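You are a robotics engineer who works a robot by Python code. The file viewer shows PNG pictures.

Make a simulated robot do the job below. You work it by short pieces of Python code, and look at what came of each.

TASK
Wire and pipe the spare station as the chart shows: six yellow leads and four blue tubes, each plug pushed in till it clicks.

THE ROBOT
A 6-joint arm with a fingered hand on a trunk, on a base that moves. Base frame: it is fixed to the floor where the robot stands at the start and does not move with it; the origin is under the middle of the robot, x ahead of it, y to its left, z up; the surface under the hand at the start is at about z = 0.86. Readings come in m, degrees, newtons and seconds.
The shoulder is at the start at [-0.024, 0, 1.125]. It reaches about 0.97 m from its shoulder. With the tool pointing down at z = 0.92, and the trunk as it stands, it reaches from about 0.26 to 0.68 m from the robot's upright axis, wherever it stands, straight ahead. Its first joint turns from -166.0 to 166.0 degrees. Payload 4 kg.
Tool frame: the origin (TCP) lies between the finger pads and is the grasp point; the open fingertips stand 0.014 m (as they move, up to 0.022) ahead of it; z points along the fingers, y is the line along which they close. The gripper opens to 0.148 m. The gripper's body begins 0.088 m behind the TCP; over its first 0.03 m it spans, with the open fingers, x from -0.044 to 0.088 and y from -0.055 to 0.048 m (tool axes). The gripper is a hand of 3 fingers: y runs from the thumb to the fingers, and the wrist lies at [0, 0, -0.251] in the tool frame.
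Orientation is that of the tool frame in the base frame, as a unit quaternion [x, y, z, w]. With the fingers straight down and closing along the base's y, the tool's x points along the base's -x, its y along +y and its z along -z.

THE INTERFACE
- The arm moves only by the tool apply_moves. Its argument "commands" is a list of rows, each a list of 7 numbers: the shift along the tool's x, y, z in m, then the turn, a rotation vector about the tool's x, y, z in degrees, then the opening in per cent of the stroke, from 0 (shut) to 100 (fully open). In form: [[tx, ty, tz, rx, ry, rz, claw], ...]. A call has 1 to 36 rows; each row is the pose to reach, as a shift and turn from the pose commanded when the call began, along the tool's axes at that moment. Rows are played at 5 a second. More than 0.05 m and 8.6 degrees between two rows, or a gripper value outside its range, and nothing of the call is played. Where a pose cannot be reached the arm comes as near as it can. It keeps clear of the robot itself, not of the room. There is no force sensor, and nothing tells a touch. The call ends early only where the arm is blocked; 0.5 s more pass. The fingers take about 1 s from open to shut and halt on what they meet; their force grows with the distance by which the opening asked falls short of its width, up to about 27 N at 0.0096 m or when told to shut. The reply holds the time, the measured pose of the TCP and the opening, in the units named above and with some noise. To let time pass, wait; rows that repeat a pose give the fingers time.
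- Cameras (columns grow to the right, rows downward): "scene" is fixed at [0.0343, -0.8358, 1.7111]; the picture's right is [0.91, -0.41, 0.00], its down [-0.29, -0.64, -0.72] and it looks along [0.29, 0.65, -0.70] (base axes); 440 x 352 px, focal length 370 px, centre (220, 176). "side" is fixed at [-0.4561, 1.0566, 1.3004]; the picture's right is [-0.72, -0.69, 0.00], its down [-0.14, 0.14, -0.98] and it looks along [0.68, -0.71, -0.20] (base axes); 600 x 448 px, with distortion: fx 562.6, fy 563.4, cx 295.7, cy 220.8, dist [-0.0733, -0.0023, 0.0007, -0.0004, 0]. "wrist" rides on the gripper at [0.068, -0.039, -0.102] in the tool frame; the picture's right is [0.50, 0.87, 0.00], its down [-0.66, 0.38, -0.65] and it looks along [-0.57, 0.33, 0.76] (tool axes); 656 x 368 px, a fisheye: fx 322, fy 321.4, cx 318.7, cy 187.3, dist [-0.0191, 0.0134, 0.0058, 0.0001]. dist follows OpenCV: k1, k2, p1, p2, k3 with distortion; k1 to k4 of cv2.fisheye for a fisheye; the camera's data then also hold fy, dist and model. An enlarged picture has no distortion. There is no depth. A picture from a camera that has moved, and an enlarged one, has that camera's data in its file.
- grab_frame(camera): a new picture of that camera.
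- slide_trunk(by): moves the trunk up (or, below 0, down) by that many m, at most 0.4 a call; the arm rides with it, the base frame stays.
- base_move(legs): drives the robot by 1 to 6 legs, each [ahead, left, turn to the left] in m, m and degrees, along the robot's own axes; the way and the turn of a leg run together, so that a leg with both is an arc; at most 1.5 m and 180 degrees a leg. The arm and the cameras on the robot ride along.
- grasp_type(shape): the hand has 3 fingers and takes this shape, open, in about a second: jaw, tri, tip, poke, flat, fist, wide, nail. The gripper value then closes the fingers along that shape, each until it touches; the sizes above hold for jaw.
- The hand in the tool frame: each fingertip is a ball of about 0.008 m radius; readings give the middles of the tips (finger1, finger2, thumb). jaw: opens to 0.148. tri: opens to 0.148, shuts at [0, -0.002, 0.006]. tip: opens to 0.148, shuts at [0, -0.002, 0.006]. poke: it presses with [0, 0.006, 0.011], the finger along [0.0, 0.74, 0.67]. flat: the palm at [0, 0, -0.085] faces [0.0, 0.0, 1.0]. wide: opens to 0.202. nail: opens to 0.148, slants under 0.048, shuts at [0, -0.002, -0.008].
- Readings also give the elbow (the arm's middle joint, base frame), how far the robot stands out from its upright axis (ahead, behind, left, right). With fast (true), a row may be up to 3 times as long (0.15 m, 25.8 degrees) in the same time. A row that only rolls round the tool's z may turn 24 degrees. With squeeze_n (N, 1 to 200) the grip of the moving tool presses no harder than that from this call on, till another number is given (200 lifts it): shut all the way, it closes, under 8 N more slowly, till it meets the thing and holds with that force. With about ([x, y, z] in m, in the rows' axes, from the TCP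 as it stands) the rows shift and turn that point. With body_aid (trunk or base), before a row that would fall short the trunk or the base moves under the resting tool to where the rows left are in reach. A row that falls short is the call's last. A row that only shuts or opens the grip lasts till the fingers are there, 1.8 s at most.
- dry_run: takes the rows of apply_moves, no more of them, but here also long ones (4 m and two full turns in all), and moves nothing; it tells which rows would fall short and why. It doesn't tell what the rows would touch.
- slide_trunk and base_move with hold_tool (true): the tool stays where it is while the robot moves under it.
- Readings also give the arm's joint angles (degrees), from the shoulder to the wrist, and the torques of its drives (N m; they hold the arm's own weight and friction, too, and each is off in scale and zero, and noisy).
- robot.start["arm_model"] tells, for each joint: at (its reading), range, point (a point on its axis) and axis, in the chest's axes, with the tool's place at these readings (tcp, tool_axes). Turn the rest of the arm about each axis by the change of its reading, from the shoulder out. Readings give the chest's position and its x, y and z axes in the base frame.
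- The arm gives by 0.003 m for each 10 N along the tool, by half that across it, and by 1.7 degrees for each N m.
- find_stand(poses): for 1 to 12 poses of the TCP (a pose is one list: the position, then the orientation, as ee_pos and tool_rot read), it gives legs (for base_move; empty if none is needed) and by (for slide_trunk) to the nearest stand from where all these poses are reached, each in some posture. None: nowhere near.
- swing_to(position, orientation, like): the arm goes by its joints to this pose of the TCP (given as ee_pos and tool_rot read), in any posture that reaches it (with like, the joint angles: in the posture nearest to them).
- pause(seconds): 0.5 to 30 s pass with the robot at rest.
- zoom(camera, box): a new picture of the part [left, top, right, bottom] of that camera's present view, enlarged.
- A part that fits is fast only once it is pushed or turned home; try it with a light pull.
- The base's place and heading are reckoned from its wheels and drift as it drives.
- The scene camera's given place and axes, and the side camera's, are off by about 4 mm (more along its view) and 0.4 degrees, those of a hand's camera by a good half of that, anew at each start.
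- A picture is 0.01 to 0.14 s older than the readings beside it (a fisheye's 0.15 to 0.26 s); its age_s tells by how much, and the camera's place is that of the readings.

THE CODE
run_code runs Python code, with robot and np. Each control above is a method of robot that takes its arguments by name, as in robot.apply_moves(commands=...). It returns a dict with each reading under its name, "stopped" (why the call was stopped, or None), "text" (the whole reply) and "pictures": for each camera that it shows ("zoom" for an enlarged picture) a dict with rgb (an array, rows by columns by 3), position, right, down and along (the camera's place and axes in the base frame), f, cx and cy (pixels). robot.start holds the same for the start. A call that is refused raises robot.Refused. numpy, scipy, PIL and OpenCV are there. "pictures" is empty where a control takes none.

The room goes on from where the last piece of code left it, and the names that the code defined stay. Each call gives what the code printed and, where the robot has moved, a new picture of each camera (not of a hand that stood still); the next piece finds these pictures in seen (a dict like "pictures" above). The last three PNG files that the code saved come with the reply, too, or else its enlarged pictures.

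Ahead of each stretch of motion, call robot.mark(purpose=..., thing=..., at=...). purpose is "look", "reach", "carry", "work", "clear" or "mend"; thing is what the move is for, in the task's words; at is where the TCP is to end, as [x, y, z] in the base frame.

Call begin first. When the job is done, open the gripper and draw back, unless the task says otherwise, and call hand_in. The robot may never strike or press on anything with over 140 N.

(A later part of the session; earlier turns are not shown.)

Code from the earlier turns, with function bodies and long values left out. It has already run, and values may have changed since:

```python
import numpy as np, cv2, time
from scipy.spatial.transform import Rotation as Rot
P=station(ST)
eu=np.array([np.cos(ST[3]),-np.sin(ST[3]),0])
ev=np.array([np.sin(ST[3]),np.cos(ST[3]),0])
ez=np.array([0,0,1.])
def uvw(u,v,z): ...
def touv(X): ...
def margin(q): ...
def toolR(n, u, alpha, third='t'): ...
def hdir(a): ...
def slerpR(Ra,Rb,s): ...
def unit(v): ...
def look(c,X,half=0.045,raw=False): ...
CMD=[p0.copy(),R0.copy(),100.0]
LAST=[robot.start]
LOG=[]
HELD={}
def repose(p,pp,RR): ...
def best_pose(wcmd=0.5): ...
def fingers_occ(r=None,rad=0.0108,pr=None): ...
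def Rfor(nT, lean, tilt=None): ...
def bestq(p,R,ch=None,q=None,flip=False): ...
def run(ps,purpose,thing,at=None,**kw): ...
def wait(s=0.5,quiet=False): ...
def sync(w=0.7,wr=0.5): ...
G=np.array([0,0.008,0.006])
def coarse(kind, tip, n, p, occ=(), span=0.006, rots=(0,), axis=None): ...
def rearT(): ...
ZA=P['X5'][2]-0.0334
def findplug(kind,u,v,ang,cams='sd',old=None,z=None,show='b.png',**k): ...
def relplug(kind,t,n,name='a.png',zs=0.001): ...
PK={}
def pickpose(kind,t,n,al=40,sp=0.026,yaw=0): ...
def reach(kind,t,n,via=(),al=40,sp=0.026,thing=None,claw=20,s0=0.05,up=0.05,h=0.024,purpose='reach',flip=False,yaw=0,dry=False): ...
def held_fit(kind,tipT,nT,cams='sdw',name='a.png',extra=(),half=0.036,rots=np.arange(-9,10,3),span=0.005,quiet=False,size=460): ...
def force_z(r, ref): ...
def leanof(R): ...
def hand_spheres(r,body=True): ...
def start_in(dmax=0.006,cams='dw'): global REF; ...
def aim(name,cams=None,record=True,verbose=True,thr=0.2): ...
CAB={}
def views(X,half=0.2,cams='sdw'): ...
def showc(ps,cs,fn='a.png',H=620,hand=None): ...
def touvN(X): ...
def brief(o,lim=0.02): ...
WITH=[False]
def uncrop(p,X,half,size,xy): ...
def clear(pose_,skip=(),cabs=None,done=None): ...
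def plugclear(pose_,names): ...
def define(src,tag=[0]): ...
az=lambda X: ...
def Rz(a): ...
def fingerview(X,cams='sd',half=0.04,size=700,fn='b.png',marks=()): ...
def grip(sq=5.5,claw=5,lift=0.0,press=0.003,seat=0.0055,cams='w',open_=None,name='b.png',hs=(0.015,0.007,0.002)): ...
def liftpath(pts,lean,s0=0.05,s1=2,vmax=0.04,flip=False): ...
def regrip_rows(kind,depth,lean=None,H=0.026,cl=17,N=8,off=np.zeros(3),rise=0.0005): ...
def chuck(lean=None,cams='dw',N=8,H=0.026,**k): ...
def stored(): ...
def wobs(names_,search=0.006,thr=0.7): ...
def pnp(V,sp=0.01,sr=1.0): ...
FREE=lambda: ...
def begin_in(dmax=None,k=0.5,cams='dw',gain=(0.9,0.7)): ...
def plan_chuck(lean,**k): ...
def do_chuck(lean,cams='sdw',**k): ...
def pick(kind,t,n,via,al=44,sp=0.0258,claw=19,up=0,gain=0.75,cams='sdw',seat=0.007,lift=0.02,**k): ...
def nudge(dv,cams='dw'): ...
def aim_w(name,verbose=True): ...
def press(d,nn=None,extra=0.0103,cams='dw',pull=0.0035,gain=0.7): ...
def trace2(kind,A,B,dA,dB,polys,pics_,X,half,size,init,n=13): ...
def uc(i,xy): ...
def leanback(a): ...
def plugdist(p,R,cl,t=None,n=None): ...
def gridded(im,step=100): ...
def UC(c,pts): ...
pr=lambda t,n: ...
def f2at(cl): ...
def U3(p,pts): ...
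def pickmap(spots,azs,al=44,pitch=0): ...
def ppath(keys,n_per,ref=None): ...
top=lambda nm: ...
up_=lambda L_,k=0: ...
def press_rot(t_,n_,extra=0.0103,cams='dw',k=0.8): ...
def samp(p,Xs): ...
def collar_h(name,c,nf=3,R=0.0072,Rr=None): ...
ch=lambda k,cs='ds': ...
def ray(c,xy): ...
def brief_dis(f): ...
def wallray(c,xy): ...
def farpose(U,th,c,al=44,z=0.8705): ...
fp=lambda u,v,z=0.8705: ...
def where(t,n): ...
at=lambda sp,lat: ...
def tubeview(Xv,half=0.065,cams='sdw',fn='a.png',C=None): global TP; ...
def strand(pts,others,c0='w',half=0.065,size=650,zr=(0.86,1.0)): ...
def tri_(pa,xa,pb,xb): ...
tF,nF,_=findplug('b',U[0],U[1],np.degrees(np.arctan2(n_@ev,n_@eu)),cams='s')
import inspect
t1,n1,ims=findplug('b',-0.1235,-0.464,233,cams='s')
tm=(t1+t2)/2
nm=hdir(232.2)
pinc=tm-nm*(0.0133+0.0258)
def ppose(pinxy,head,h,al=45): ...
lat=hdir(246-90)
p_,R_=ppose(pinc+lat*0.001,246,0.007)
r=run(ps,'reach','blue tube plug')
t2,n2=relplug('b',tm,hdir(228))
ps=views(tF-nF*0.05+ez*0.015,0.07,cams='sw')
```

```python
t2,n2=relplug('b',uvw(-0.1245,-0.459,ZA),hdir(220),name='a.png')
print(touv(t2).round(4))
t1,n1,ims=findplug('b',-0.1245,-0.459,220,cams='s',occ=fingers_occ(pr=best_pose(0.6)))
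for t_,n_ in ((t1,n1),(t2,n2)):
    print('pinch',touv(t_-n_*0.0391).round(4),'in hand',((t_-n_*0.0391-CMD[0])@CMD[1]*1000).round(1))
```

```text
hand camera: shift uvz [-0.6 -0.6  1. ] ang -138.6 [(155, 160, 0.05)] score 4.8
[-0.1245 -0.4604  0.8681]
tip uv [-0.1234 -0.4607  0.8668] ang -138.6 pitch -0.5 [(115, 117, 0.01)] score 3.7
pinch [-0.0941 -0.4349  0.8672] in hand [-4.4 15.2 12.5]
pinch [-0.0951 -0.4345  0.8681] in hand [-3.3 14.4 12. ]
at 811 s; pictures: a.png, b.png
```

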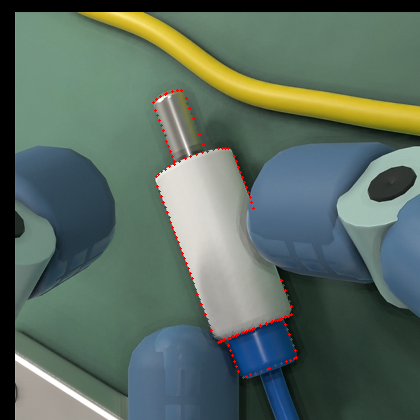

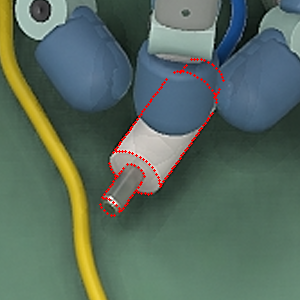

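```python
g0=CMD[0]+CMD[1]@G; ref=LOG[-1]
gE=uvw(-0.1045,-0.4285,ZA)
rows=[]
for xy,h in ((g0-lat*0.0015,0.0045),(g0-lat*0.0012,0.002),(g0*0.6+gE*0.4,0.001),(g0*0.2+gE*0.8,0.001),(gE,0.001)):
    p_,R_=ppose(xy.copy(),246,h); rows.append((p_,R_,18)); print(brief(clear((p_,R_,18),skip=('cA',)),0.008))
r=run(rows,'reach','blue tube plug'); print(force_z(r,ref)); wait(0.5,True); sync(0.25,0.25)
pp,RR=best_pose(0.6); occ=fingers_occ(pr=(pp,RR))
pw=repose(look('w',gE+nm*0.012,0.036),pp,RR)
b=coarse('b',uvw(-0.1245,-0.4595,ZA),hdir(236),pw,occ,span=0.006,rots=np.arange(-15,16,3),axis=ez); print(b[0],touv(b[1]),np.degrees(np.arctan2(b[2]@ev,b[2]@eu)))
t2,n2=relplug('b',b[1]*[1,1,0]+ez*ZA,b[2])
print(touv(t2).round(4),'pinch in hand',((t2-n2*0.0391-CMD[0])@CMD[1]*1000).round(1))
ps=views(tF-nF*0.05+ez*0.015,0.07,cams='sw'); showc(ps,[],fn='b.png')
```

```text
plate 0 cyl 3 table 3 cY4 8
plate -2 table 1 cyl 3 cY4 6
plate -1 table -0 cY4 2 cyl 6
table -0 plate 1 cY4 1
table -0 cY4 -0 plate 2
rows 5 margin 42 maxstep 1 err 0.0000 q end [ 26.  41. 105. -58.  51. -36.] min|q6| 51
t 812.7 stop None uvz [-0.1036 -0.4298  0.8816] err(world mm) [ 1.4 -0.3  0.6] rot [-0.05 -0.15  0.31] gap 0.0255
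  tips [[17.7, 11.1, 5.6], [-17.4, 10.5, 6.0], [-0.1, -20.7, 6.0]] q [26.5, 41.0, 0.0, 105.2, -58.0, 51.0, -36.0] tq [0.29, -19.69, -0.17, -4.16, -0.21, 0.53, -0.01]
[ 0.2 -0.6  0.9]
4.679576801402006 [-0.13045712 -0.45683611  0.86692181] -136.0
hand camera: shift uvz [-0.7  1.   1.1] ang -136.5 [(174, 174, 0.05)] score 4.6
[-0.1314 -0.4556  0.8682] pinch in hand [-1.1 10.4  7.9]
at 813 s; pictures: scene, wrist, side, a.png, b.png
```

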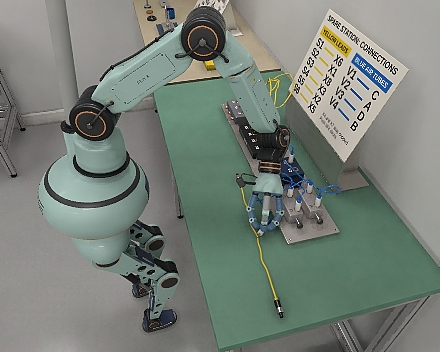

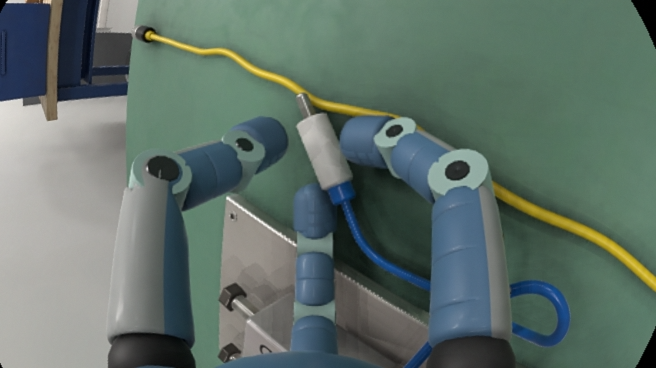

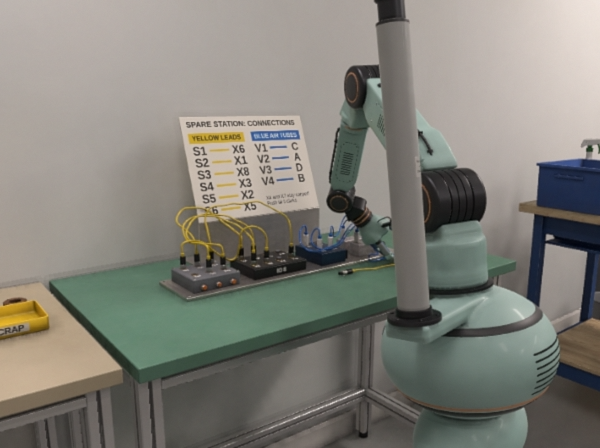

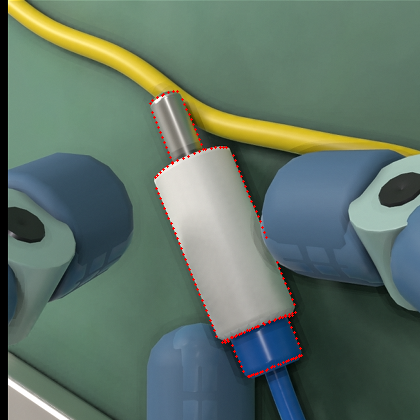

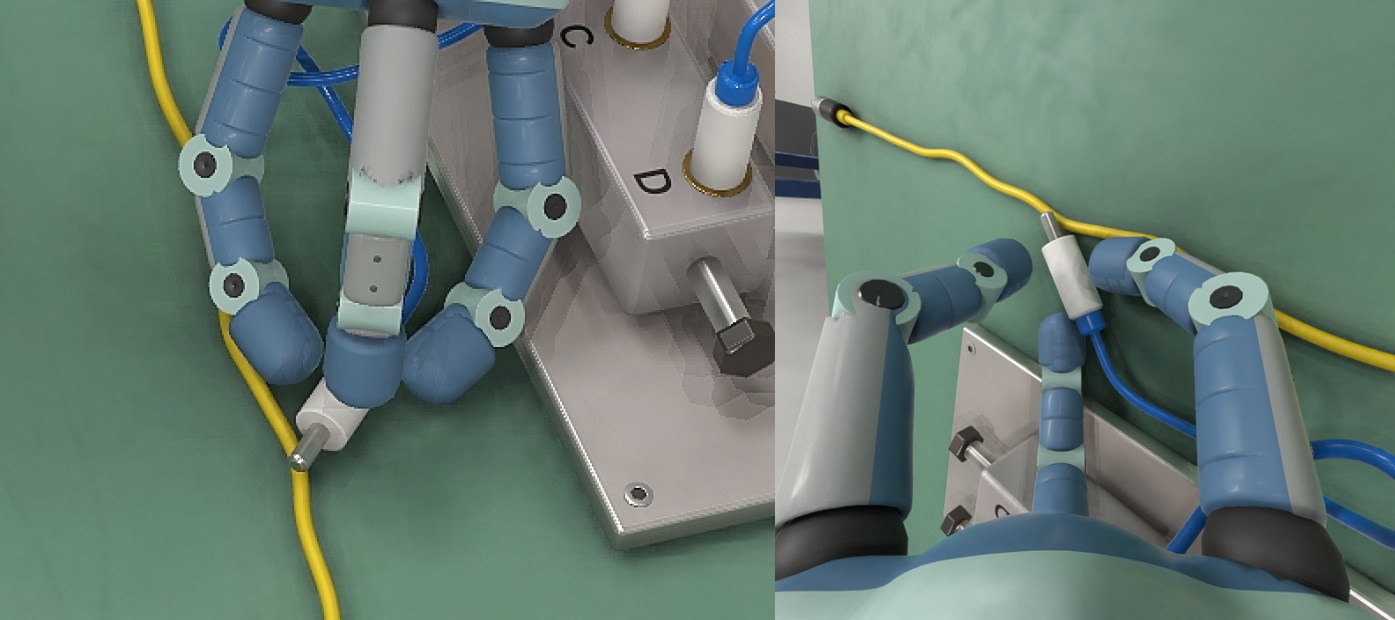

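```python
tm=t2.copy(); tm[2]=ZA; tm=tm+(uvw(0.0006,-0.0003,0)-uvw(0,0,0)); nm=unit(n2*[1,1,0]); pinc=tm-nm*0.0391; print(touv(pinc).round(4))
for head in (224,228,232,236):
  for al in (45,48):
    p_,R_=ppose(pinc.copy(),head,0.0,al); p2,_=ppose(pinc.copy(),head,-0.0025,al); q=bestq(p_,R_)
    print(head,al,round(margin(q)),brief(clear((p_,R_,17),skip=('cA',)),0.014),'|',brief(clear((p2,R_,10),skip=('cA',)),0.014))
p_,R_=ppose(pinc.copy(),228,0.0,45); Sx=hand_spheres(0.008+0.074*.12); X=p_+Sx[:,:3]@R_.T; U=touvN(X)
for i in range(len(Sx)):
    if U[i,0]>-0.075 and U[i,2]<0.97: print((Sx[i]*1000).round(0),U[i].round(3))
```

```text
[-0.1025 -0.429   0.8671]
224 45 49 cV1 -9 cyl -2 table -1 plate 0 pC 2 cY4 7 pD 10 cV3 13 | cV1 -10 table -2 cyl -2 plate 1 pC 1 cY4 8 pD 9 cV3 13
224 48 52 table -1 cV1 -0 cyl 1 plate 1 cY4 7 pC 8 pD 11 | cV1 -2 table -2 cyl 1 plate 2 pC 7 cY4 8 pD 11
228 45 52 cV1 -5 table -1 cyl -1 plate 0 pC 5 cY4 6 | cV1 -7 table -2 cyl -0 plate 0 pC 4 cY4 7 pD 13
228 48 54 table -1 plate 1 cyl 2 cV1 2 cY4 6 pC 9 | table -2 cV1 1 plate 2 cyl 2 cY4 7 pC 9
232 45 52 table -1 cV1 -1 plate -0 cyl 1 cY4 5 pC 9 | cV1 -2 table -2 plate 0 cyl 1 cY4 6 pC 8
232 48 51 table -1 plate 1 cyl 3 cY4 5 cV1 6 pC 12 | table -2 plate 2 cyl 3 cV1 5 cY4 7 pC 12
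236 45 49 table -1 plate -0 cyl 3 cY4 4 cV1 5 pC 11 | table -2 plate 0 cyl 3 cV1 4 cY4 5 pC 11
236 48 49 table -1 plate 1 cY4 4 cyl 4 cV1 11 | table -2 plate 2 cyl 5 cY4 5 cV1 10
[ 31.  18. -95.  10.] [-0.073 -0.35   0.934]
[-26.  15.  -5.  10.] [-0.074 -0.437  0.873]
[-30.  17.  -8.  10.] [-0.069 -0.436  0.874]
[-30.  17.  -8.  10.] [-0.069 -0.436  0.874]
[-31.  18. -13.  10.] [-0.065 -0.435  0.876]
[-33.  19. -17.  10.] [-0.061 -0.433  0.879]
[-35.  20. -22.  10.] [-0.057 -0.431  0.881]
[-37.  21. -26.  10.] [-0.053 -0.43   0.884]
[-39.  22. -31.  10.] [-0.049 -0.428  0.886]
[-41.  23. -35.  10.] [-0.045 -0.426  0.889]
[-42.  25. -40.  10.] [-0.041 -0.425  0.891]
[-42.  25. -40.  10.] [-0.041 -0.425  0.891]
[-42.  24. -44.  10.] [-0.04  -0.422  0.894]
[-41.  24. -48.  10.] [-0.039 -0.419  0.898]
[-40.  23. -53.  10.] [-0.038 -0.417  0.901]
[-39.  23. -57.  10.] [-0.037 -0.414  0.904]
[-38.  22. -61.  10.] [-0.036 -0.412  0.908]
[-37.  22. -65.  10.] [-0.035 -0.409  0.911]
[-36.  21. -70.  10.] [-0.033 -0.407  0.914]
[-36.  21. -74.  10.] [-0.032 -0.404  0.918]
[-35.  20. -78.  10.] [-0.031 -0.402  0.921]
[-34.  20. -82.  10.] [-0.03  -0.399  0.924]
[-33.  19. -87.  10.] [-0.029 -0.397  0.928]
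[-32.  19. -91.  10.] [-0.028 -0.394  0.931]
[-31.  18. -95.  10.] [-0.027 -0.392  0.934]
[  29.   17. -103.   16.] [-0.069 -0.347  0.941]
[  17.   29. -103.   16.] [-0.053 -0.349  0.932]
[   0.   34. -103.   16.] [-0.039 -0.358  0.929]
[ -17.   29. -103.   16.] [-0.028 -0.372  0.932]
[ -29.   17. -103.   16.] [-0.025 -0.387  0.941]
[ -34.    0. -103.   16.] [-0.029 -0.399  0.953]
[ -29.  -17. -103.   16.] [-0.041 -0.405  0.965]
[   0.    0. -125.   40.] [-0.044 -0.364  0.968]
at 813 s; pictures: none, as the robot has not moved
```

```python
PK.update(kind='b',t=tm,n=nm,t2=tm,n2=nm,al=46,sp=0.0252,yaw=10.5,thing='blue tube plug',purpose='reach')
pg,R_,_,_=pickpose('b',tm,nm,46,0.0252,10.5)
print(np.degrees(Rot.from_matrix(R_@CMD[1].T).magnitude()))
ref0=LOG[-1]
r=run([((CMD[0]+pg+ez*0.001)/2,slerpR(CMD[1],R_,0.5),18)],'reach','blue tube plug',pg)
out=grip(lift=0.02,cams='sw',seat=0.0075,hs=(0.001,)); WITH[0]=True
```

```text
12.081846692266724
rows 1 margin 46 maxstep 6 err 0.0000 q end [ 27.  43. 101. -52.  55. -38.] min|q6| 55
t 813.9 stop None uvz [-0.1032 -0.4293  0.8819] err(world mm) [1.2 0.8 0.8] rot [ 0.16 -0.09 -0.22] gap 0.0255
  tips [[17.7, 11.1, 5.6], [-17.4, 10.5, 6.0], [-0.1, -20.7, 6.0]] q [27.0, 42.4, 0.0, 101.1, -51.7, 54.4, -37.4] tq [0.89, -19.85, 0.21, -5.22, -0.36, 0.25, -0.02]
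rows 5 margin 50 maxstep 5 err 0.0000 q end [ 28.  45.  96. -47.  58. -38.] min|q6| 58
t 815.3 stop None uvz [-0.104 -0.43   0.875] err(world mm) [-0.1  0.7  2.5] rot [-0.04 -0.33 -0.22] gap 0.0181
  tips [[14.5, 3.5, 4.9], [-14.5, 4.4, 4.7], [0.1, -13.6, 3.9]] q [27.7, 44.7, 0.0, 96.8, -46.8, 57.5, -37.5] tq [0.84, -18.79, 0.03, -3.82, -0.01, -0.32, 0.05]
table force [ 0.3 -0.2  4. ]
t 816.6 stop None uvz [-0.1029 -0.4323  0.8994] err(world mm) [ 0.6 -1.8 -0.6] rot [-0.07 -0.39 -0.09] gap 0.0148
  tips [[14.5, 5.2, 4.6], [-13.0, 5.2, 5.2], [0.4, -11.5, 3.9]] q [27.9, 41.8, 0.0, 97.3, -45.8, 59.1, -39.7] tq [0.81, -20.74, 0.43, -4.48, -0.41, 0.7, 0.06]
tip [  9.1 -19.4  34.4] alpha 41.8 side 12.6 tilt 85.8 sp 27.1 off [ 0.2 -1.1 -1. ] [(109, 109, 0.02), (129, 133, 0.05)] score [2.8, 4.5] shifts [[0.4, -0.1, 0.0], [0.0, -0.0, 0.0]]
at 817 s; pictures: scene, wrist, side, b.png
```

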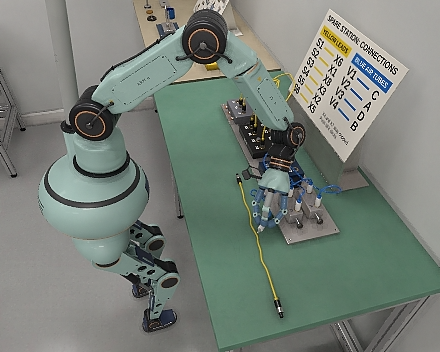

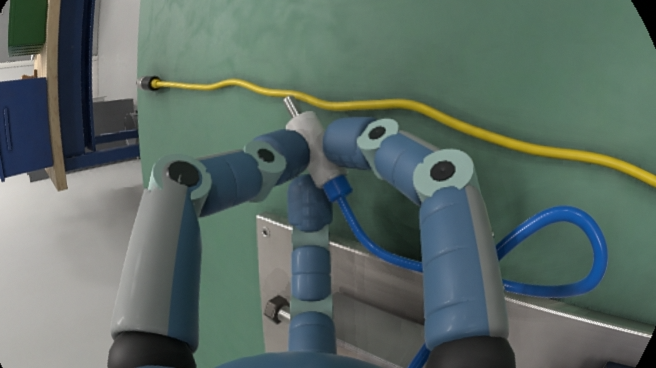

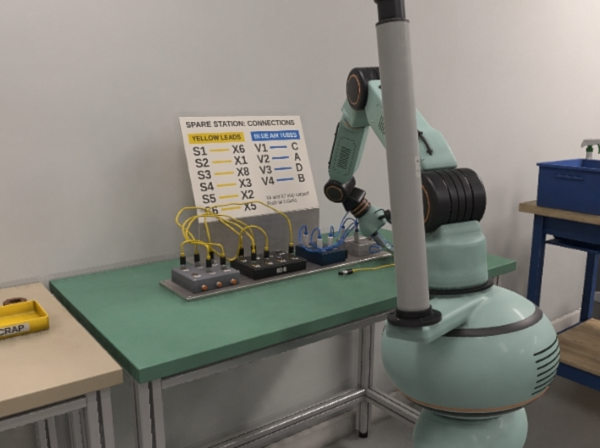

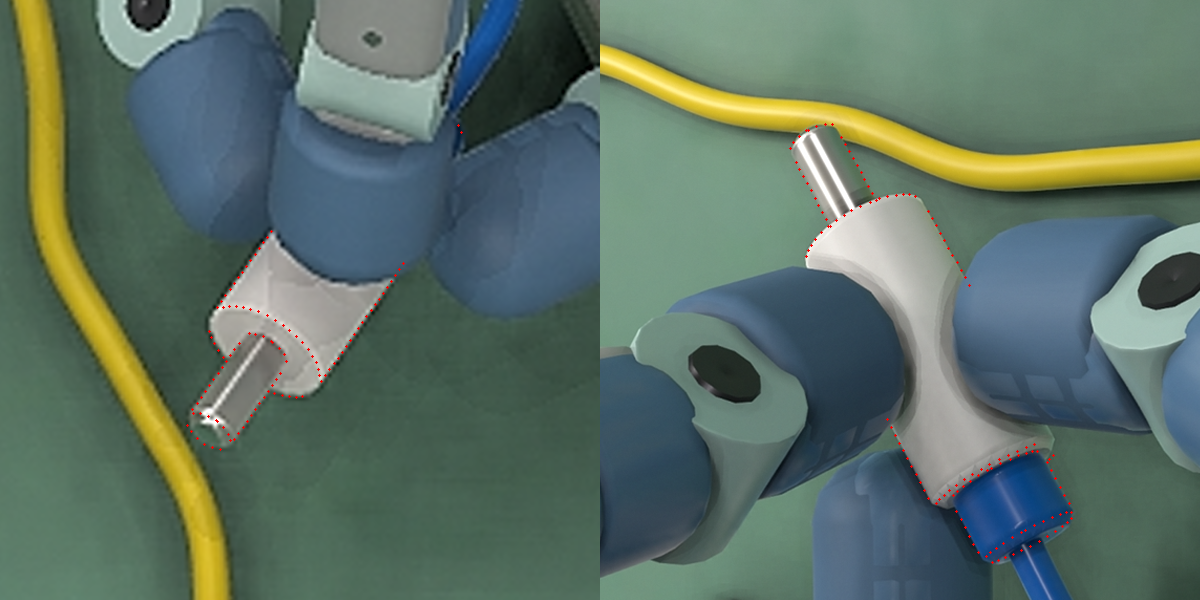

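```python
CAB.pop('A',None)
leans('V2',[225,235,245,255,265,275,285],[240,250,260,270,280])
for L_ in (235,245,255,265,275):
    R_=Rfor(HELD['n'],L_); zz=-R_[:,2]; cam=R_@np.array([0.068,-0.039,-0.102])+P['V2']-R_@HELD['tip']
    print(L_,'hand lean az %.0f tilt %.0f'%(np.degrees(np.arctan2(zz@ev,zz@eu))%360,np.degrees(np.arccos(zz[2]))),'leanof %.0f'%leanof(R_),'cam',(touv(cam)-touv(P['V2'])).round(3))
ps=views(uvw(0.0,-0.34,0.93),0.15,cams='sd'); showc(ps,[CAB[k] for k in ('V1','V3','V4')],fn='a.png',H=700)
```

```text
lean 225 ([37.0, 29.0, 116.0, 97.0, 35.0, -153.0], 19) cV1 -6 cV3 8 pV1 10 V 13 cV4 16 pV4 19 sol 21
lean 235 ([39.0, 32.0, 110.0, 84.0, 41.0, -150.0], 22) cV1 -8 cV3 7 cV4 12 V 13 pV1 14 sol 21
lean 245 ([40.0, 35.0, 104.0, 74.0, 48.0, -148.0], 24) cV1 -8 cV3 6 cV4 7 V 13 pV1 16 sol 20 pV4 22
lean 255 ([41.0, 38.0, 97.0, 65.0, 55.0, -148.0], 24) cV1 -1 cV4 1 cV3 9 V 13 pV4 18 pV1 19 sol 20
lean 265 ([41.0, 42.0, 89.0, 58.0, 62.0, -148.0], 24) cV4 -5 cV1 3 V 13 cV3 15 pV4 17 pA 19 sol 20 pV1 21
lean 275 ([41.0, 45.0, 81.0, 51.0, 70.0, -149.0], 23) cV4 -9 cV1 8 pA 11 V 13 pV4 17 sol 20
lean 285 ([40.0, 50.0, 72.0, 46.0, 77.0, -151.0], 21) cV4 -8 cV1 5 pA 9 V 13 pC 17 pV4 18 sol 20 cV3 20
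chuck 240 cV4 -5 pV1 3 cV1 9 cV3 12 V 15 sol 21 | high cV4 2 pV1 6 cV1 9
chuck 250 cV4 -1 pV1 9 cV3 9 V 15 cV1 15 sol 21 pV3 22 | high cV4 5 pV1 10
chuck 260 cV4 4 cV3 8 pV1 14 V 15 pV3 19 cV1 21 sol 21 | high cV4 9
chuck 270 cV4 8 cV3 11 V 15 pV1 18 pV4 18 pV3 18 sol 21 | high 
chuck 280 cV4 12 pV4 13 pV1 14 V 15 cV3 17 pV3 20 cV1 21 sol 21 | high 
235 hand lean az 210 tilt 43 leanof -125 cam [-0.129 -0.018  0.073]
245 hand lean az 220 tilt 43 leanof -115 cam [-0.124 -0.04   0.073]
255 hand lean az 230 tilt 43 leanof -105 cam [-0.115 -0.061  0.073]
265 hand lean az 240 tilt 43 leanof -95 cam [-0.103 -0.08   0.073]
275 hand lean az 250 tilt 43 leanof -85 cam [-0.088 -0.097  0.073]
at 817 s; pictures: a.png
```

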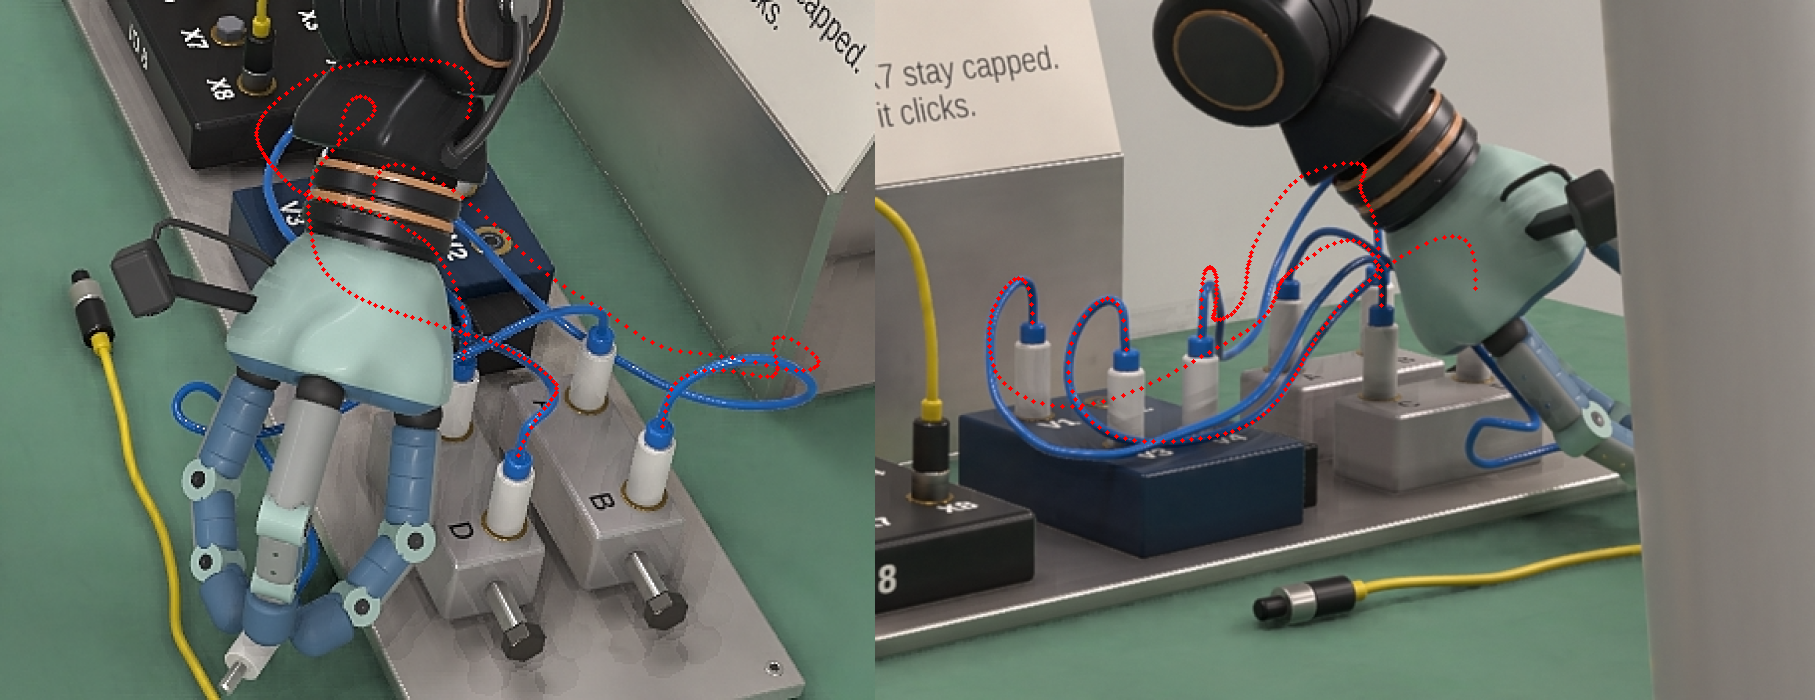

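```python
Rf=Rfor(HELD['n'],260); R0=CMD[1].copy(); print(touv(CMD[0]+CMD[1]@rearT()).round(3))
keys=[(uvw(-0.108,-0.405,0.955),slerpR(R0,Rf,0.14)),(uvw(-0.098,-0.355,1.02),slerpR(R0,Rf,0.52)),(uvw(-0.025,-0.295,1.05),slerpR(R0,Rf,0.9))]
ps=carryk('V2',260,keys,h=0.008,above=0.035,back=0.008,dry=True)
```

```text
[-0.093 -0.421  0.893]
rows 17 margin 25 maxstep 11 err 0.0000 q end [  41.   39.   93.   61.   59. -147.] min|q6| 45
clear mm(row): cV4 -10(16) V 8(16) cV1 10(16) cyl 16(0) cV3 18(16)
forearm mm(row):  | last elbow [-0.249 -0.254  1.366] wrist [-0.039 -0.41   1.137]
0 tip [-0.137 -0.453  0.903] nose az -138 pitch -7 hand lean 55/41 low 0.898 cam [-0.144 -0.352  1.026]
3 tip [-0.141 -0.423  0.96 ] nose az -134 pitch -26 hand lean 62/21 low 0.968 cam [-0.182 -0.363  1.102]
6 tip [-0.123 -0.384  0.979] nose az -131 pitch -47 hand lean 146/3 low 0.998 cam [-0.197 -0.372  1.12 ]
9 tip [-0.08  -0.338  0.992] nose az -128 pitch -68 hand lean 228/21 low 1.013 cam [-0.181 -0.372  1.111]
12 tip [ 0.003 -0.284  0.988] nose az -126 pitch -86 hand lean 234/39 low 1.006 cam [-0.112 -0.354  1.073]
15 tip [ 0.061 -0.26   0.925] nose az 55 pitch -90 hand lean 235/43 low 0.941 cam [-0.057 -0.336  1.001]
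16 tip [ 0.062 -0.26   0.915] nose az -112 pitch -90 hand lean 235/43 low 0.931 cam [-0.056 -0.336  0.991]
at 817 s; pictures: none, as the robot has not moved
```

```python
r=carryk('V2',260,keys,h=0.008,above=0.035,back=0.008,cams='sdw')
ps=views(P['V2']+ez*0.05-ev*0.03,0.14,cams='sdw'); showc(ps,[],fn='b.png')
```

```text
rows 17 margin 25 maxstep 11 err 0.0000 q end [  41.   39.   93.   61.   59. -147.] min|q6| 45
t 820.4 stop None uvz [ 0.0593 -0.2681  0.9569] err(world mm) [-0.  -0.   2.8] rot [ 0.01 -0.06  0.03] gap 0.0147
  tips [[14.5, 5.2, 4.6], [-13.0, 5.2, 5.2], [-0.4, -9.8, 4.1]] q [41.6, 38.4, 0.0, 93.5, 60.5, 59.3, -146.7] tq [1.88, -19.78, -0.12, -5.59, 0.61, 0.33, 0.05]
tip [  8.1 -18.2  35.3] alpha 39.5 side 11.0 tilt 2.8 sp 26.8 off [ 0.5 -1.1 -1.1] [(29, 100, 0.12), (125, 132, 0.12), (124, 129, 0.08)] score [3.6, 1.1, 3.3] shifts [[-0.3, 1.2, 1.0], [0.7, 0.2, 0.9], [-0.0, 0.0, -0.0]]
[('s', 0.22, [-0.1, -1.0, -0.9], [1.1, 3.1, 11.6]), ('d', 0.39, [0.2, 0.2, 0.1], [1.8, 0.9, 10.6]), ('w', 0.96, [-0.8, 0.6, -0.8], [2.1, 0.3, 10.5])]
tip - socket (u,v,z mm) [ 1.75  0.77 10.62] sd [0.25 0.16 0.19]
at 821 s; pictures: scene, wrist, side, a.png, b.png
```

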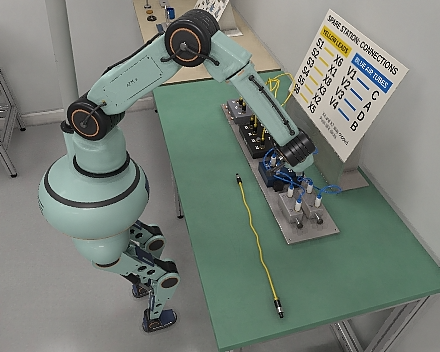

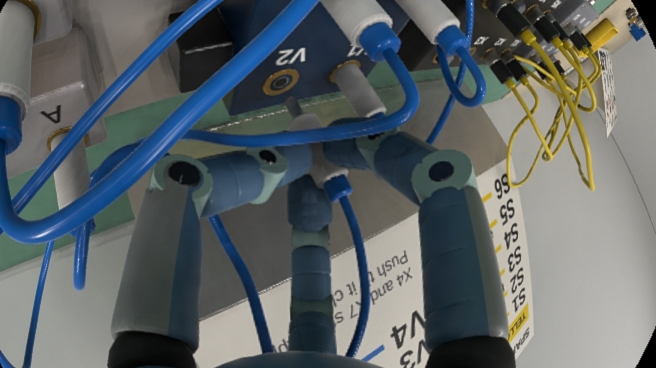

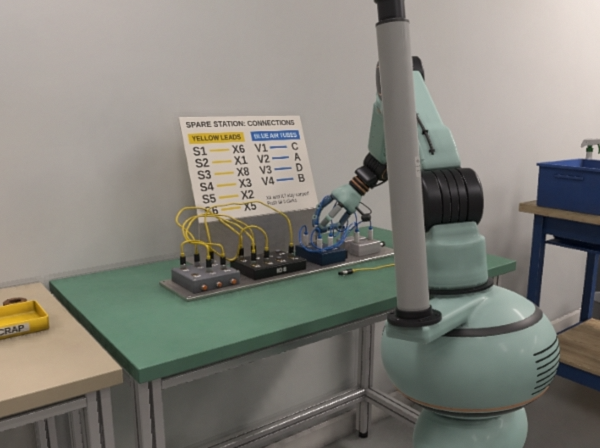

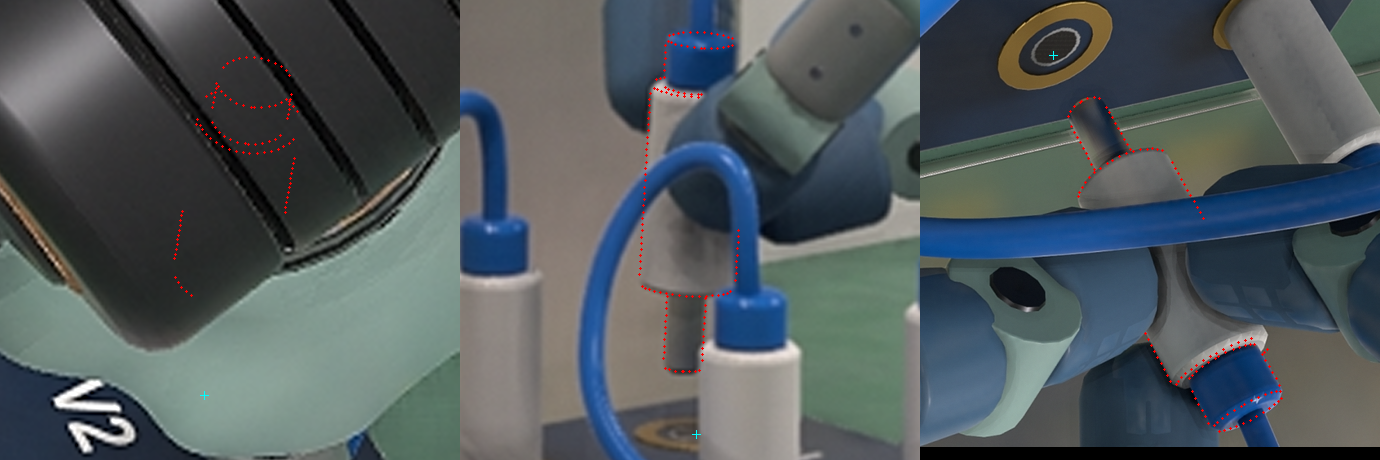

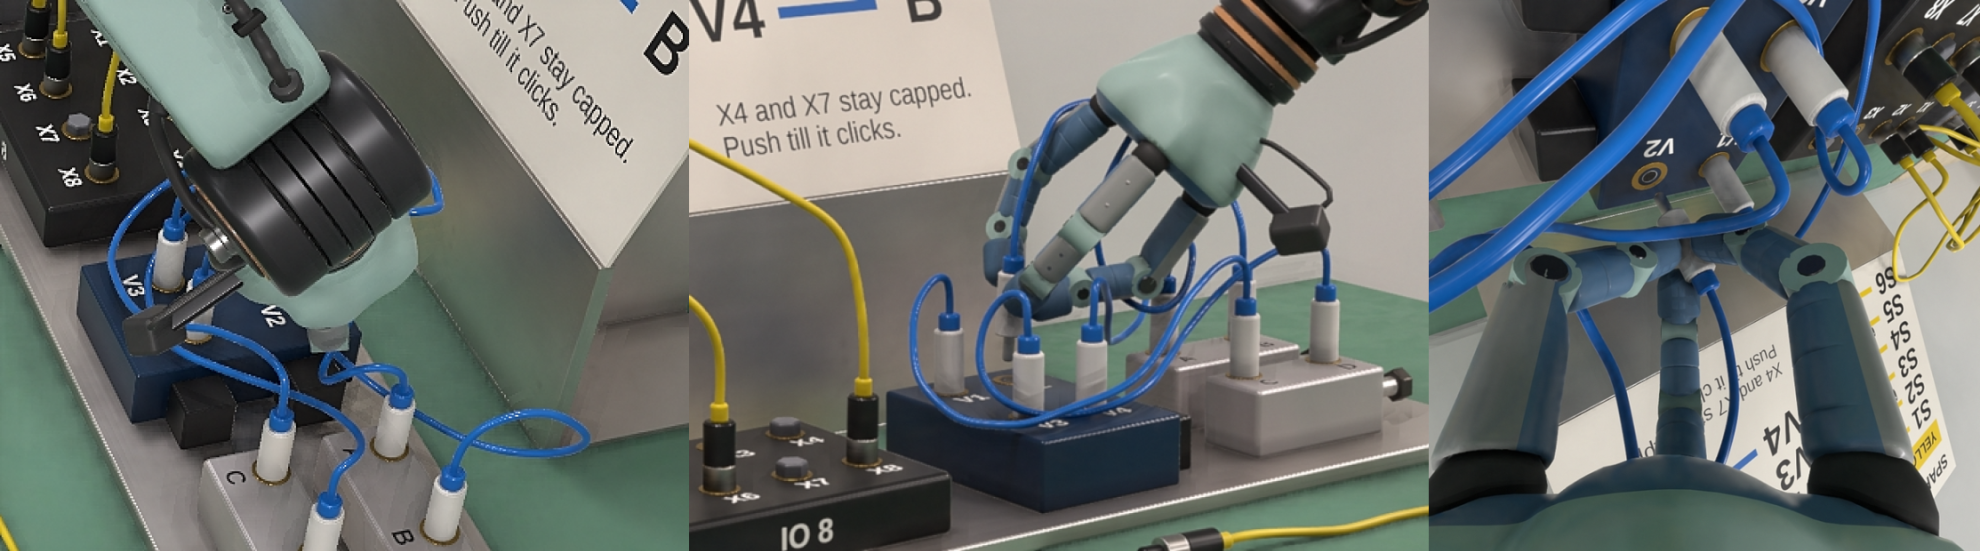

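```python
held_fit('b',HELD['tip'],HELD['n'],cams='dw',extra=[P['V2']],rots=(-3,0,3),span=0.003); HELD['e']=aim('V2')
square(h=0.003,cams='dw')
```

```text
tip [  8.2 -18.3  35.3] alpha 39.4 side 11.0 tilt 2.9 sp 26.9 off [ 0.5 -1.2 -1.1] [(125, 131, 0.11), (124, 129, 0.07)] score [3.6, 3.3] shifts [[0.8, 0.2, 1.2], [-0.0, 0.0, 0.0]]
[('d', 0.38, [0.2, 0.2, 0.1], [1.9, 0.8, 10.8]), ('w', 0.96, [-0.8, 0.5, -0.8], [2.1, 0.3, 10.4])]
tip - socket (u,v,z mm) [ 2.08  0.68 10.43] sd [0.27 0.16 0.2 ]
rows 2 margin 27 maxstep 2 err 0.0000 q end [  41.   39.   93.   58.   58. -144.] min|q6| 58
t 821.8 stop None uvz [ 0.0585 -0.2674  0.9466] err(world mm) [-0.1  0.3 -1.1] rot [-0.09  0.05  0.02] gap 0.0147
  tips [[14.5, 5.2, 4.6], [-13.0, 5.2, 5.2], [-0.4, -9.8, 4.1]] q [40.7, 38.6, 0.0, 93.2, 57.8, 57.7, -143.9] tq [1.13, -19.7, -0.17, -5.98, 0.41, 0.43, 0.11]
tip [  9.  -19.   34.4] alpha 41.6 side 12.4 tilt 2.3 sp 26.9 off [ 0.4 -1.  -1. ] [(108, 134, 0.11), (126, 131, 0.1)] score [3.9, 2.6] shifts [[-1.2, -1.4, -0.0], [-0.0, 0.0, 0.0]]
[('d', 0.36, [0.3, 0.2, 0.0], [-3.5, -1.8, 0.9]), ('w', 0.84, [-0.2, -0.4, -0.5], [-1.9, 0.2, 1.4])]
tip - socket (u,v,z mm) [-3.47 -1.09  2.17] sd [0.27 0.16 0.2 ]
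at 822 s; pictures: scene, wrist, side, a.png
```

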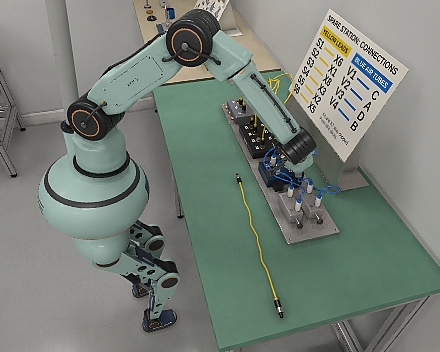

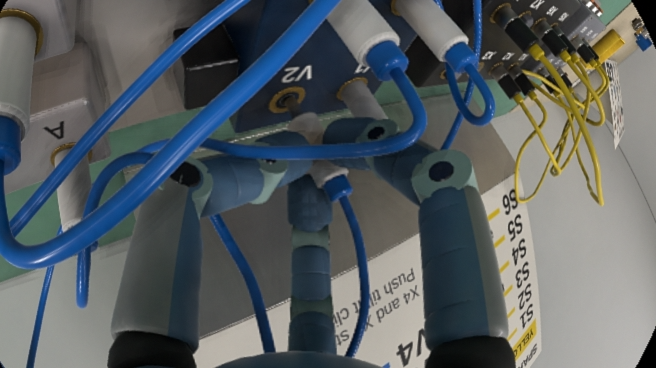

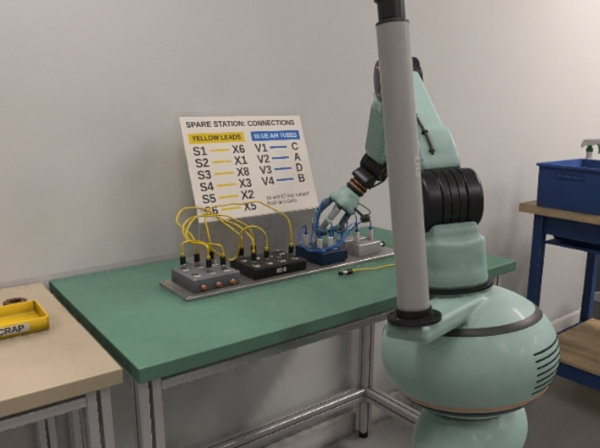

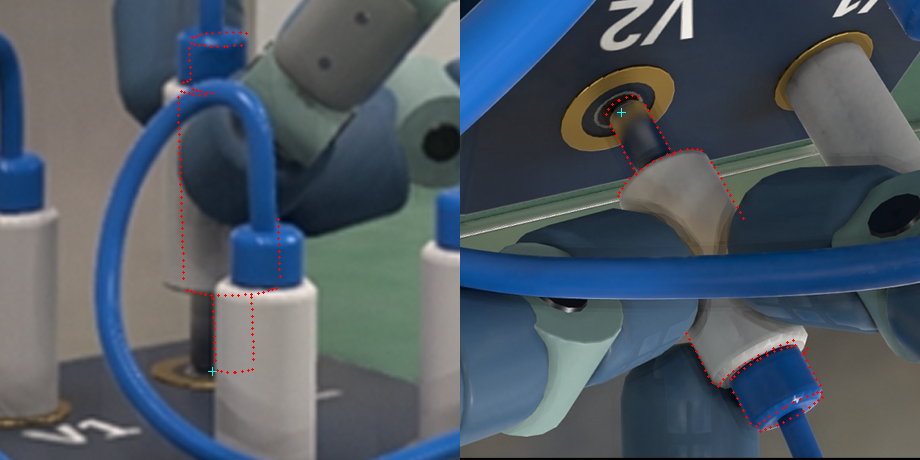

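```python
_focc0=fingers_occ
EXOCC=[]
def fingers_occ(r=None,rad=0.0108,pr=None): return _focc0(r,rad,pr)+list(EXOCC)
def plug_occ(name):
    p=P[name]; out=[(p+ez*0.002,p+ez*0.025,0.0086),(p+ez*0.03,p+ez*0.034,0.0062)]
    return out
C3=CAB['V3']; k3=0 if np.linalg.norm(C3[0]-P['V3'])<np.linalg.norm(C3[-1]-P['V3']) else -1; C3=C3 if k3==0 else C3[::-1]
EXOCC[:]=plug_occ('V3')+[(C3[i],C3[i+2],0.0034) for i in range(0,30,2)]
pw=HELD['pics']['w']; Xc=HELD['tw']-HELD['nw']*0.018
def wocc(pw,Xc,xy,half=0.036,size=460,dist=0.075,rad=0.0028):
    pts=[]
    for q in xy:
        o,d=ray(pw,uncrop(pw,Xc,half,size,q)); pts.append(o+d*dist)
    return [(a,b,rad) for a,b in zip(pts[:-1],pts[1:])]
EXOCC+=wocc(pw,Xc,[(100,272),(230,278),(360,273)])
held_fit('b',np.array([8.4,-18.5,35.1])/1000,HELD['n'],cams='dw',extra=[P['V2']],rots=(-3,0,3),span=0.003,size=700); HELD['e']=aim('V2')
```

```text
tip [  8.3 -18.5  35.3] alpha 40.3 side 11.4 tilt 0.8 sp 27.0 off [ 0.3 -0.9 -0.9] [(64, 74, 0.04), (125, 129, 0.08)] score [3.8, 3.3] shifts [[-2.0, -2.1, 0.1], [-0.0, 0.0, -0.0]]
[('d', 0.36, [0.3, 0.2, 0.0], [-3.3, -2.1, 0.8]), ('w', 0.83, [-0.2, -0.4, -0.5], [-0.8, 0.6, 1.2])]
tip - socket (u,v,z mm) [-3.26 -0.95  2.42] sd [0.27 0.16 0.2 ]
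at 822 s; pictures: a.png
```

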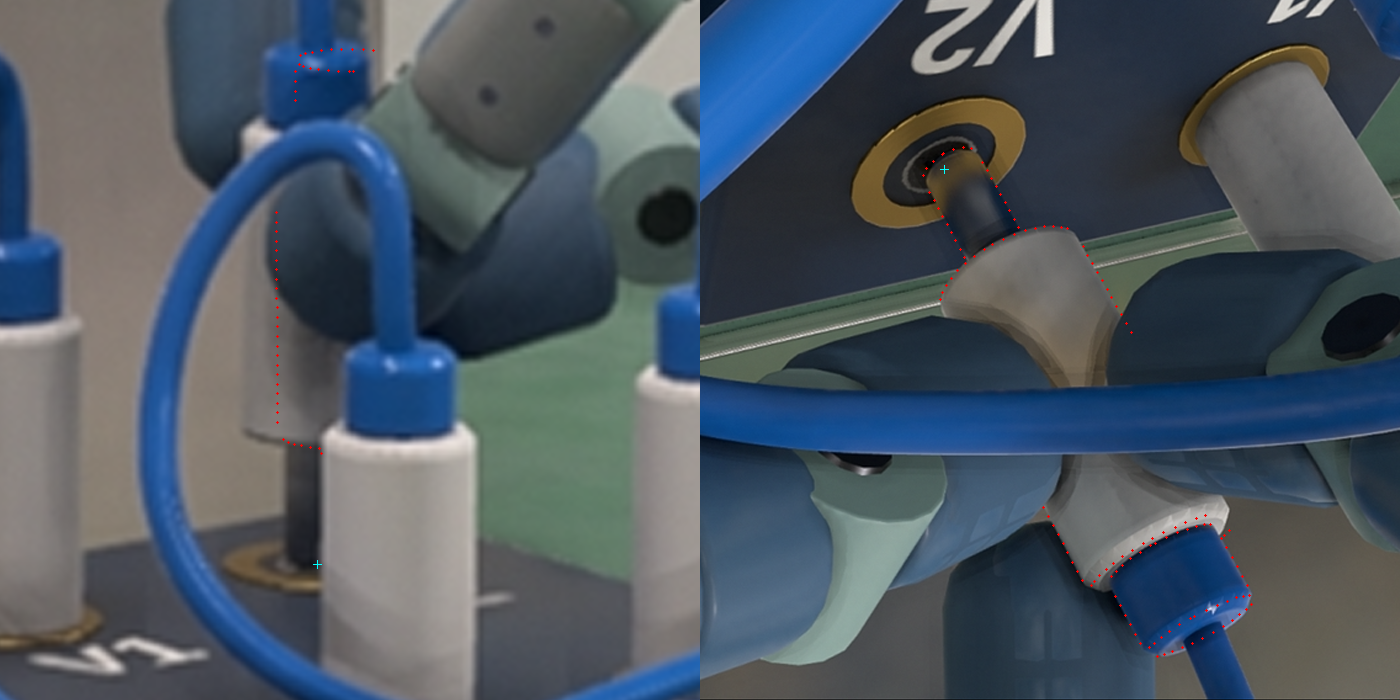

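```python
src=inspect.getsource(held_fit).replace("if c!='w':\n            bb=","if c!='w' and not NOCO[0]:\n            bb=")
NOCO=[True]; define(src)
held_fit('b',HELD['tip'],HELD['n'],cams='dw',extra=[P['V2']],rots=(-3,0,3),span=0.003,size=700); HELD['e']=aim('V2')
```

```text
tip [  8.1 -18.2  35.3] alpha 39.4 side 10.9 tilt 0.3 sp 26.8 off [ 0.5 -1.2 -1.1] [(59, 72, 0.03), (126, 129, 0.05)] score [3.9] shifts [[0.3, 0.4, -0.0], [-0.0, 0.0, 0.0]]
[('d', 0.36, [0.3, 0.2, -0.0], [-0.6, 0.6, 0.9]), ('w', 0.84, [-0.2, -0.4, -0.5], [-0.5, 0.8, 1.4])]
tip - socket (u,v,z mm) [-0.69  0.72  1.28] sd [0.27 0.16 0.2 ]
at 822 s; pictures: a.png
```

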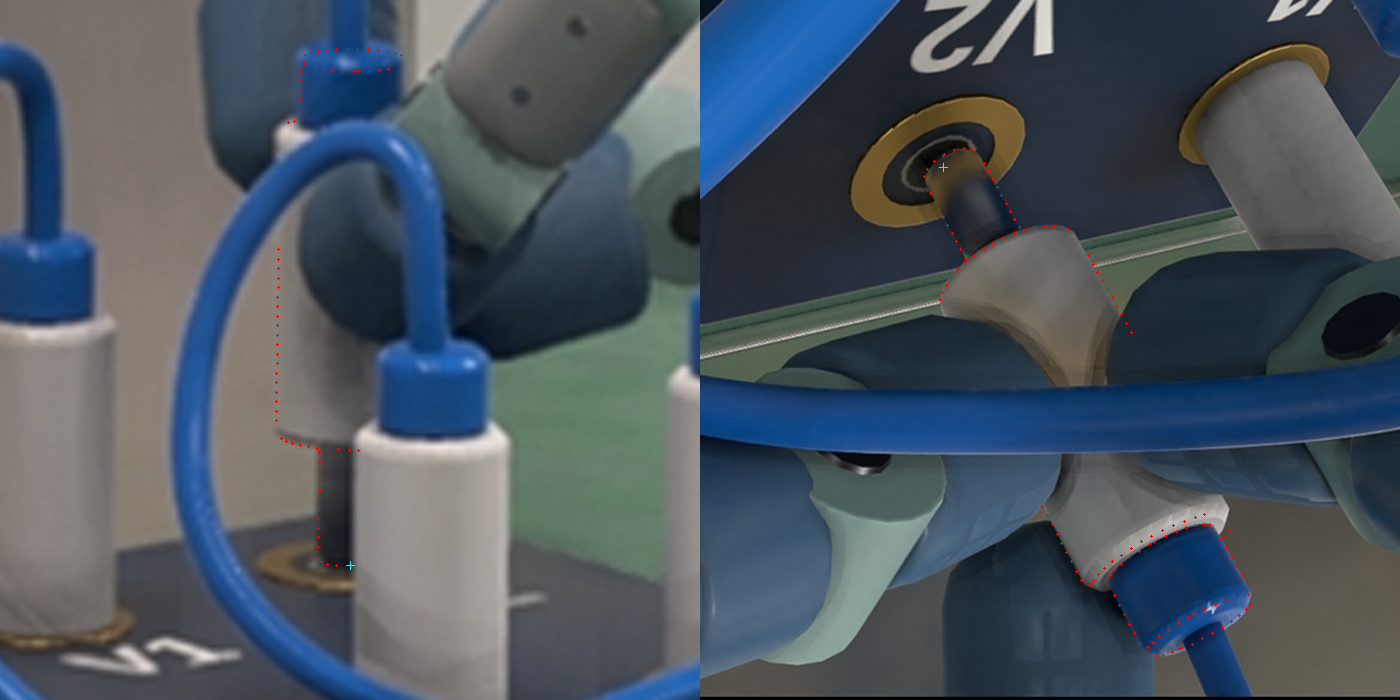

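```python
src=inspect.getsource(start_in).replace("ds=[-min(0.004,h*0.6),-0.0018,-0.0003,0.0015,dmax*0.65,dmax,dmax]","ds=[-min(0.004,max(h*0.6,min(h,0.0015))),-min(h,0.0018)*0.9,-0.0003,0.0015,dmax*0.65,dmax,dmax]")
define(src)
d,nn=begin_in(dmax=0.0064,cams='dw',k=0.7,gain=(0.92,0.92))
```

```text
rows 7 margin 28 maxstep 1 err 0.0000 q end [  41.   40.   92.   58.   57. -144.] min|q6| 57
t 823.7 stop None uvz [ 0.0588 -0.2687  0.9413] err(world mm) [-0.7 -0.2  1.6] rot [-0.06 -0.18  0.02] gap 0.0147
  tips [[12.8, 5.6, 5.4], [-13.0, 5.2, 5.2], [-0.1, -8.8, 3.1]] q [40.6, 39.5, 0.0, 92.8, 58.2, 57.4, -144.5] tq [0.78, -18.47, 0.41, -4.51, 0.17, -0.06, 0.05]
force [-0.8 -0.2  4.8]
tip [  9.6 -19.1  33.2] alpha 43.4 side 13.8 tilt 4.7 sp 26.3 off [ 0.1 -0.7 -0.7] [(55, 57, 0.01), (110, 112, 0.1)] score [3.7] shifts [[-0.4, -0.7, 0.6], [0.0, -0.0, -0.0]]
[('d', 0.35, [0.4, 0.3, -0.0], [-3.7, -2.3, -4.5]), ('w', 0.6, [-1.0, -0.3, -1.9], [-1.8, -1.0, -3.2])]
tip - socket (u,v,z mm) [-3.23 -2.74 -4.49] sd [0.65 0.72 0.36]
depth 3.51 top leans (u,v deg) [1.2 0.7] [(57, 67, 0.03), (109, 109, 0.05)] [[-0.0, -0.0, 0.0], [-1.4, -0.6, -1.4]]
at 824 s; pictures: scene, wrist, side, a.png
```

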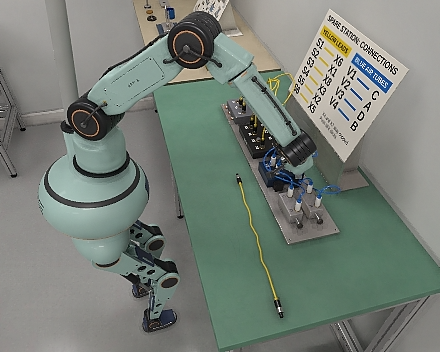

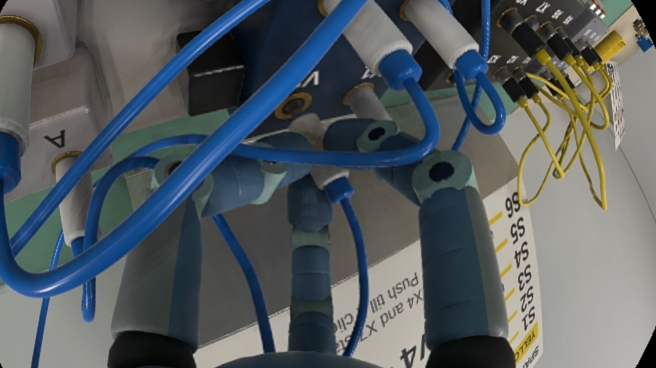

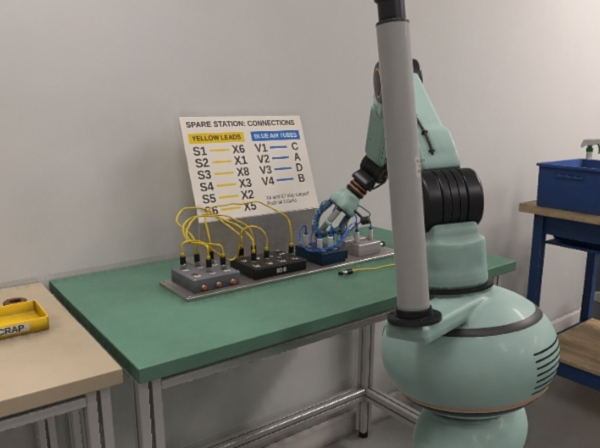

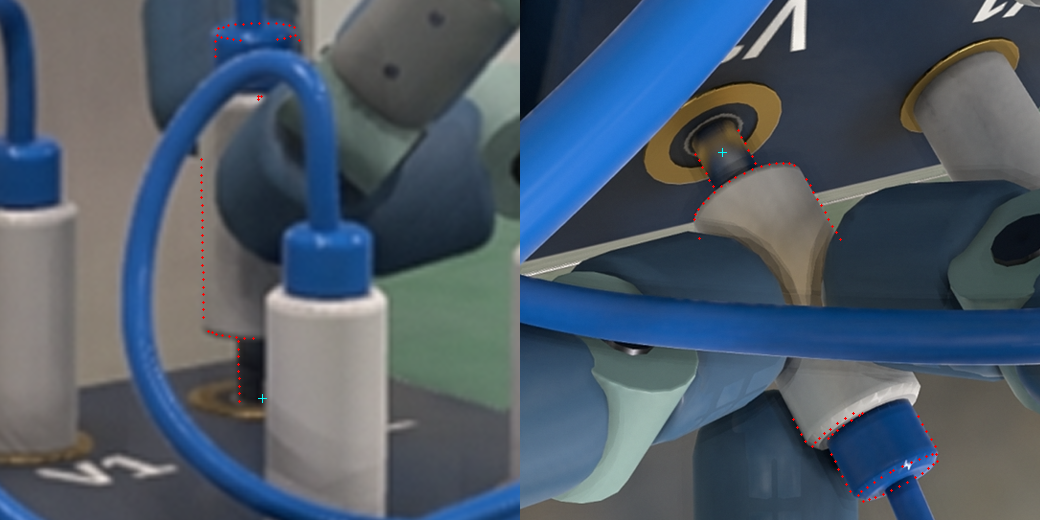

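```python
d,nn=nudge(-ez*0.0015)
print(LAST[0]['fingertips'])
ps=stand_up(265,H=0.024,dry=True)
```

```text
force [-0.5  0.1  5. ]
depth 3.23 top leans (u,v deg) [-2.  -0.5] [(57, 62, 0.11), (105, 110, 0.12)] [[0.0, 0.0, -0.0], [-0.8, -0.6, -1.1]]
[[0.0123, 0.0068, 0.0055], [-0.013, 0.0052, 0.0052], [-0.0001, -0.0088, 0.0031]]
g0 [1.5 6.2 5. ] h0 21.2
rows 9 margin 28 maxstep 9 err 0.0000 q end [  24.   36.   83.    4.   54. -102.] min|q6| 51
clear mm(row): cV4 -10(3) cV1 -0(0) V 5(0) cV3 10(0) sol 11(0) pV4 15(0) pV1 16(3) pV3 19(10)
at 824 s; pictures: scene, wrist, side, b.png
```

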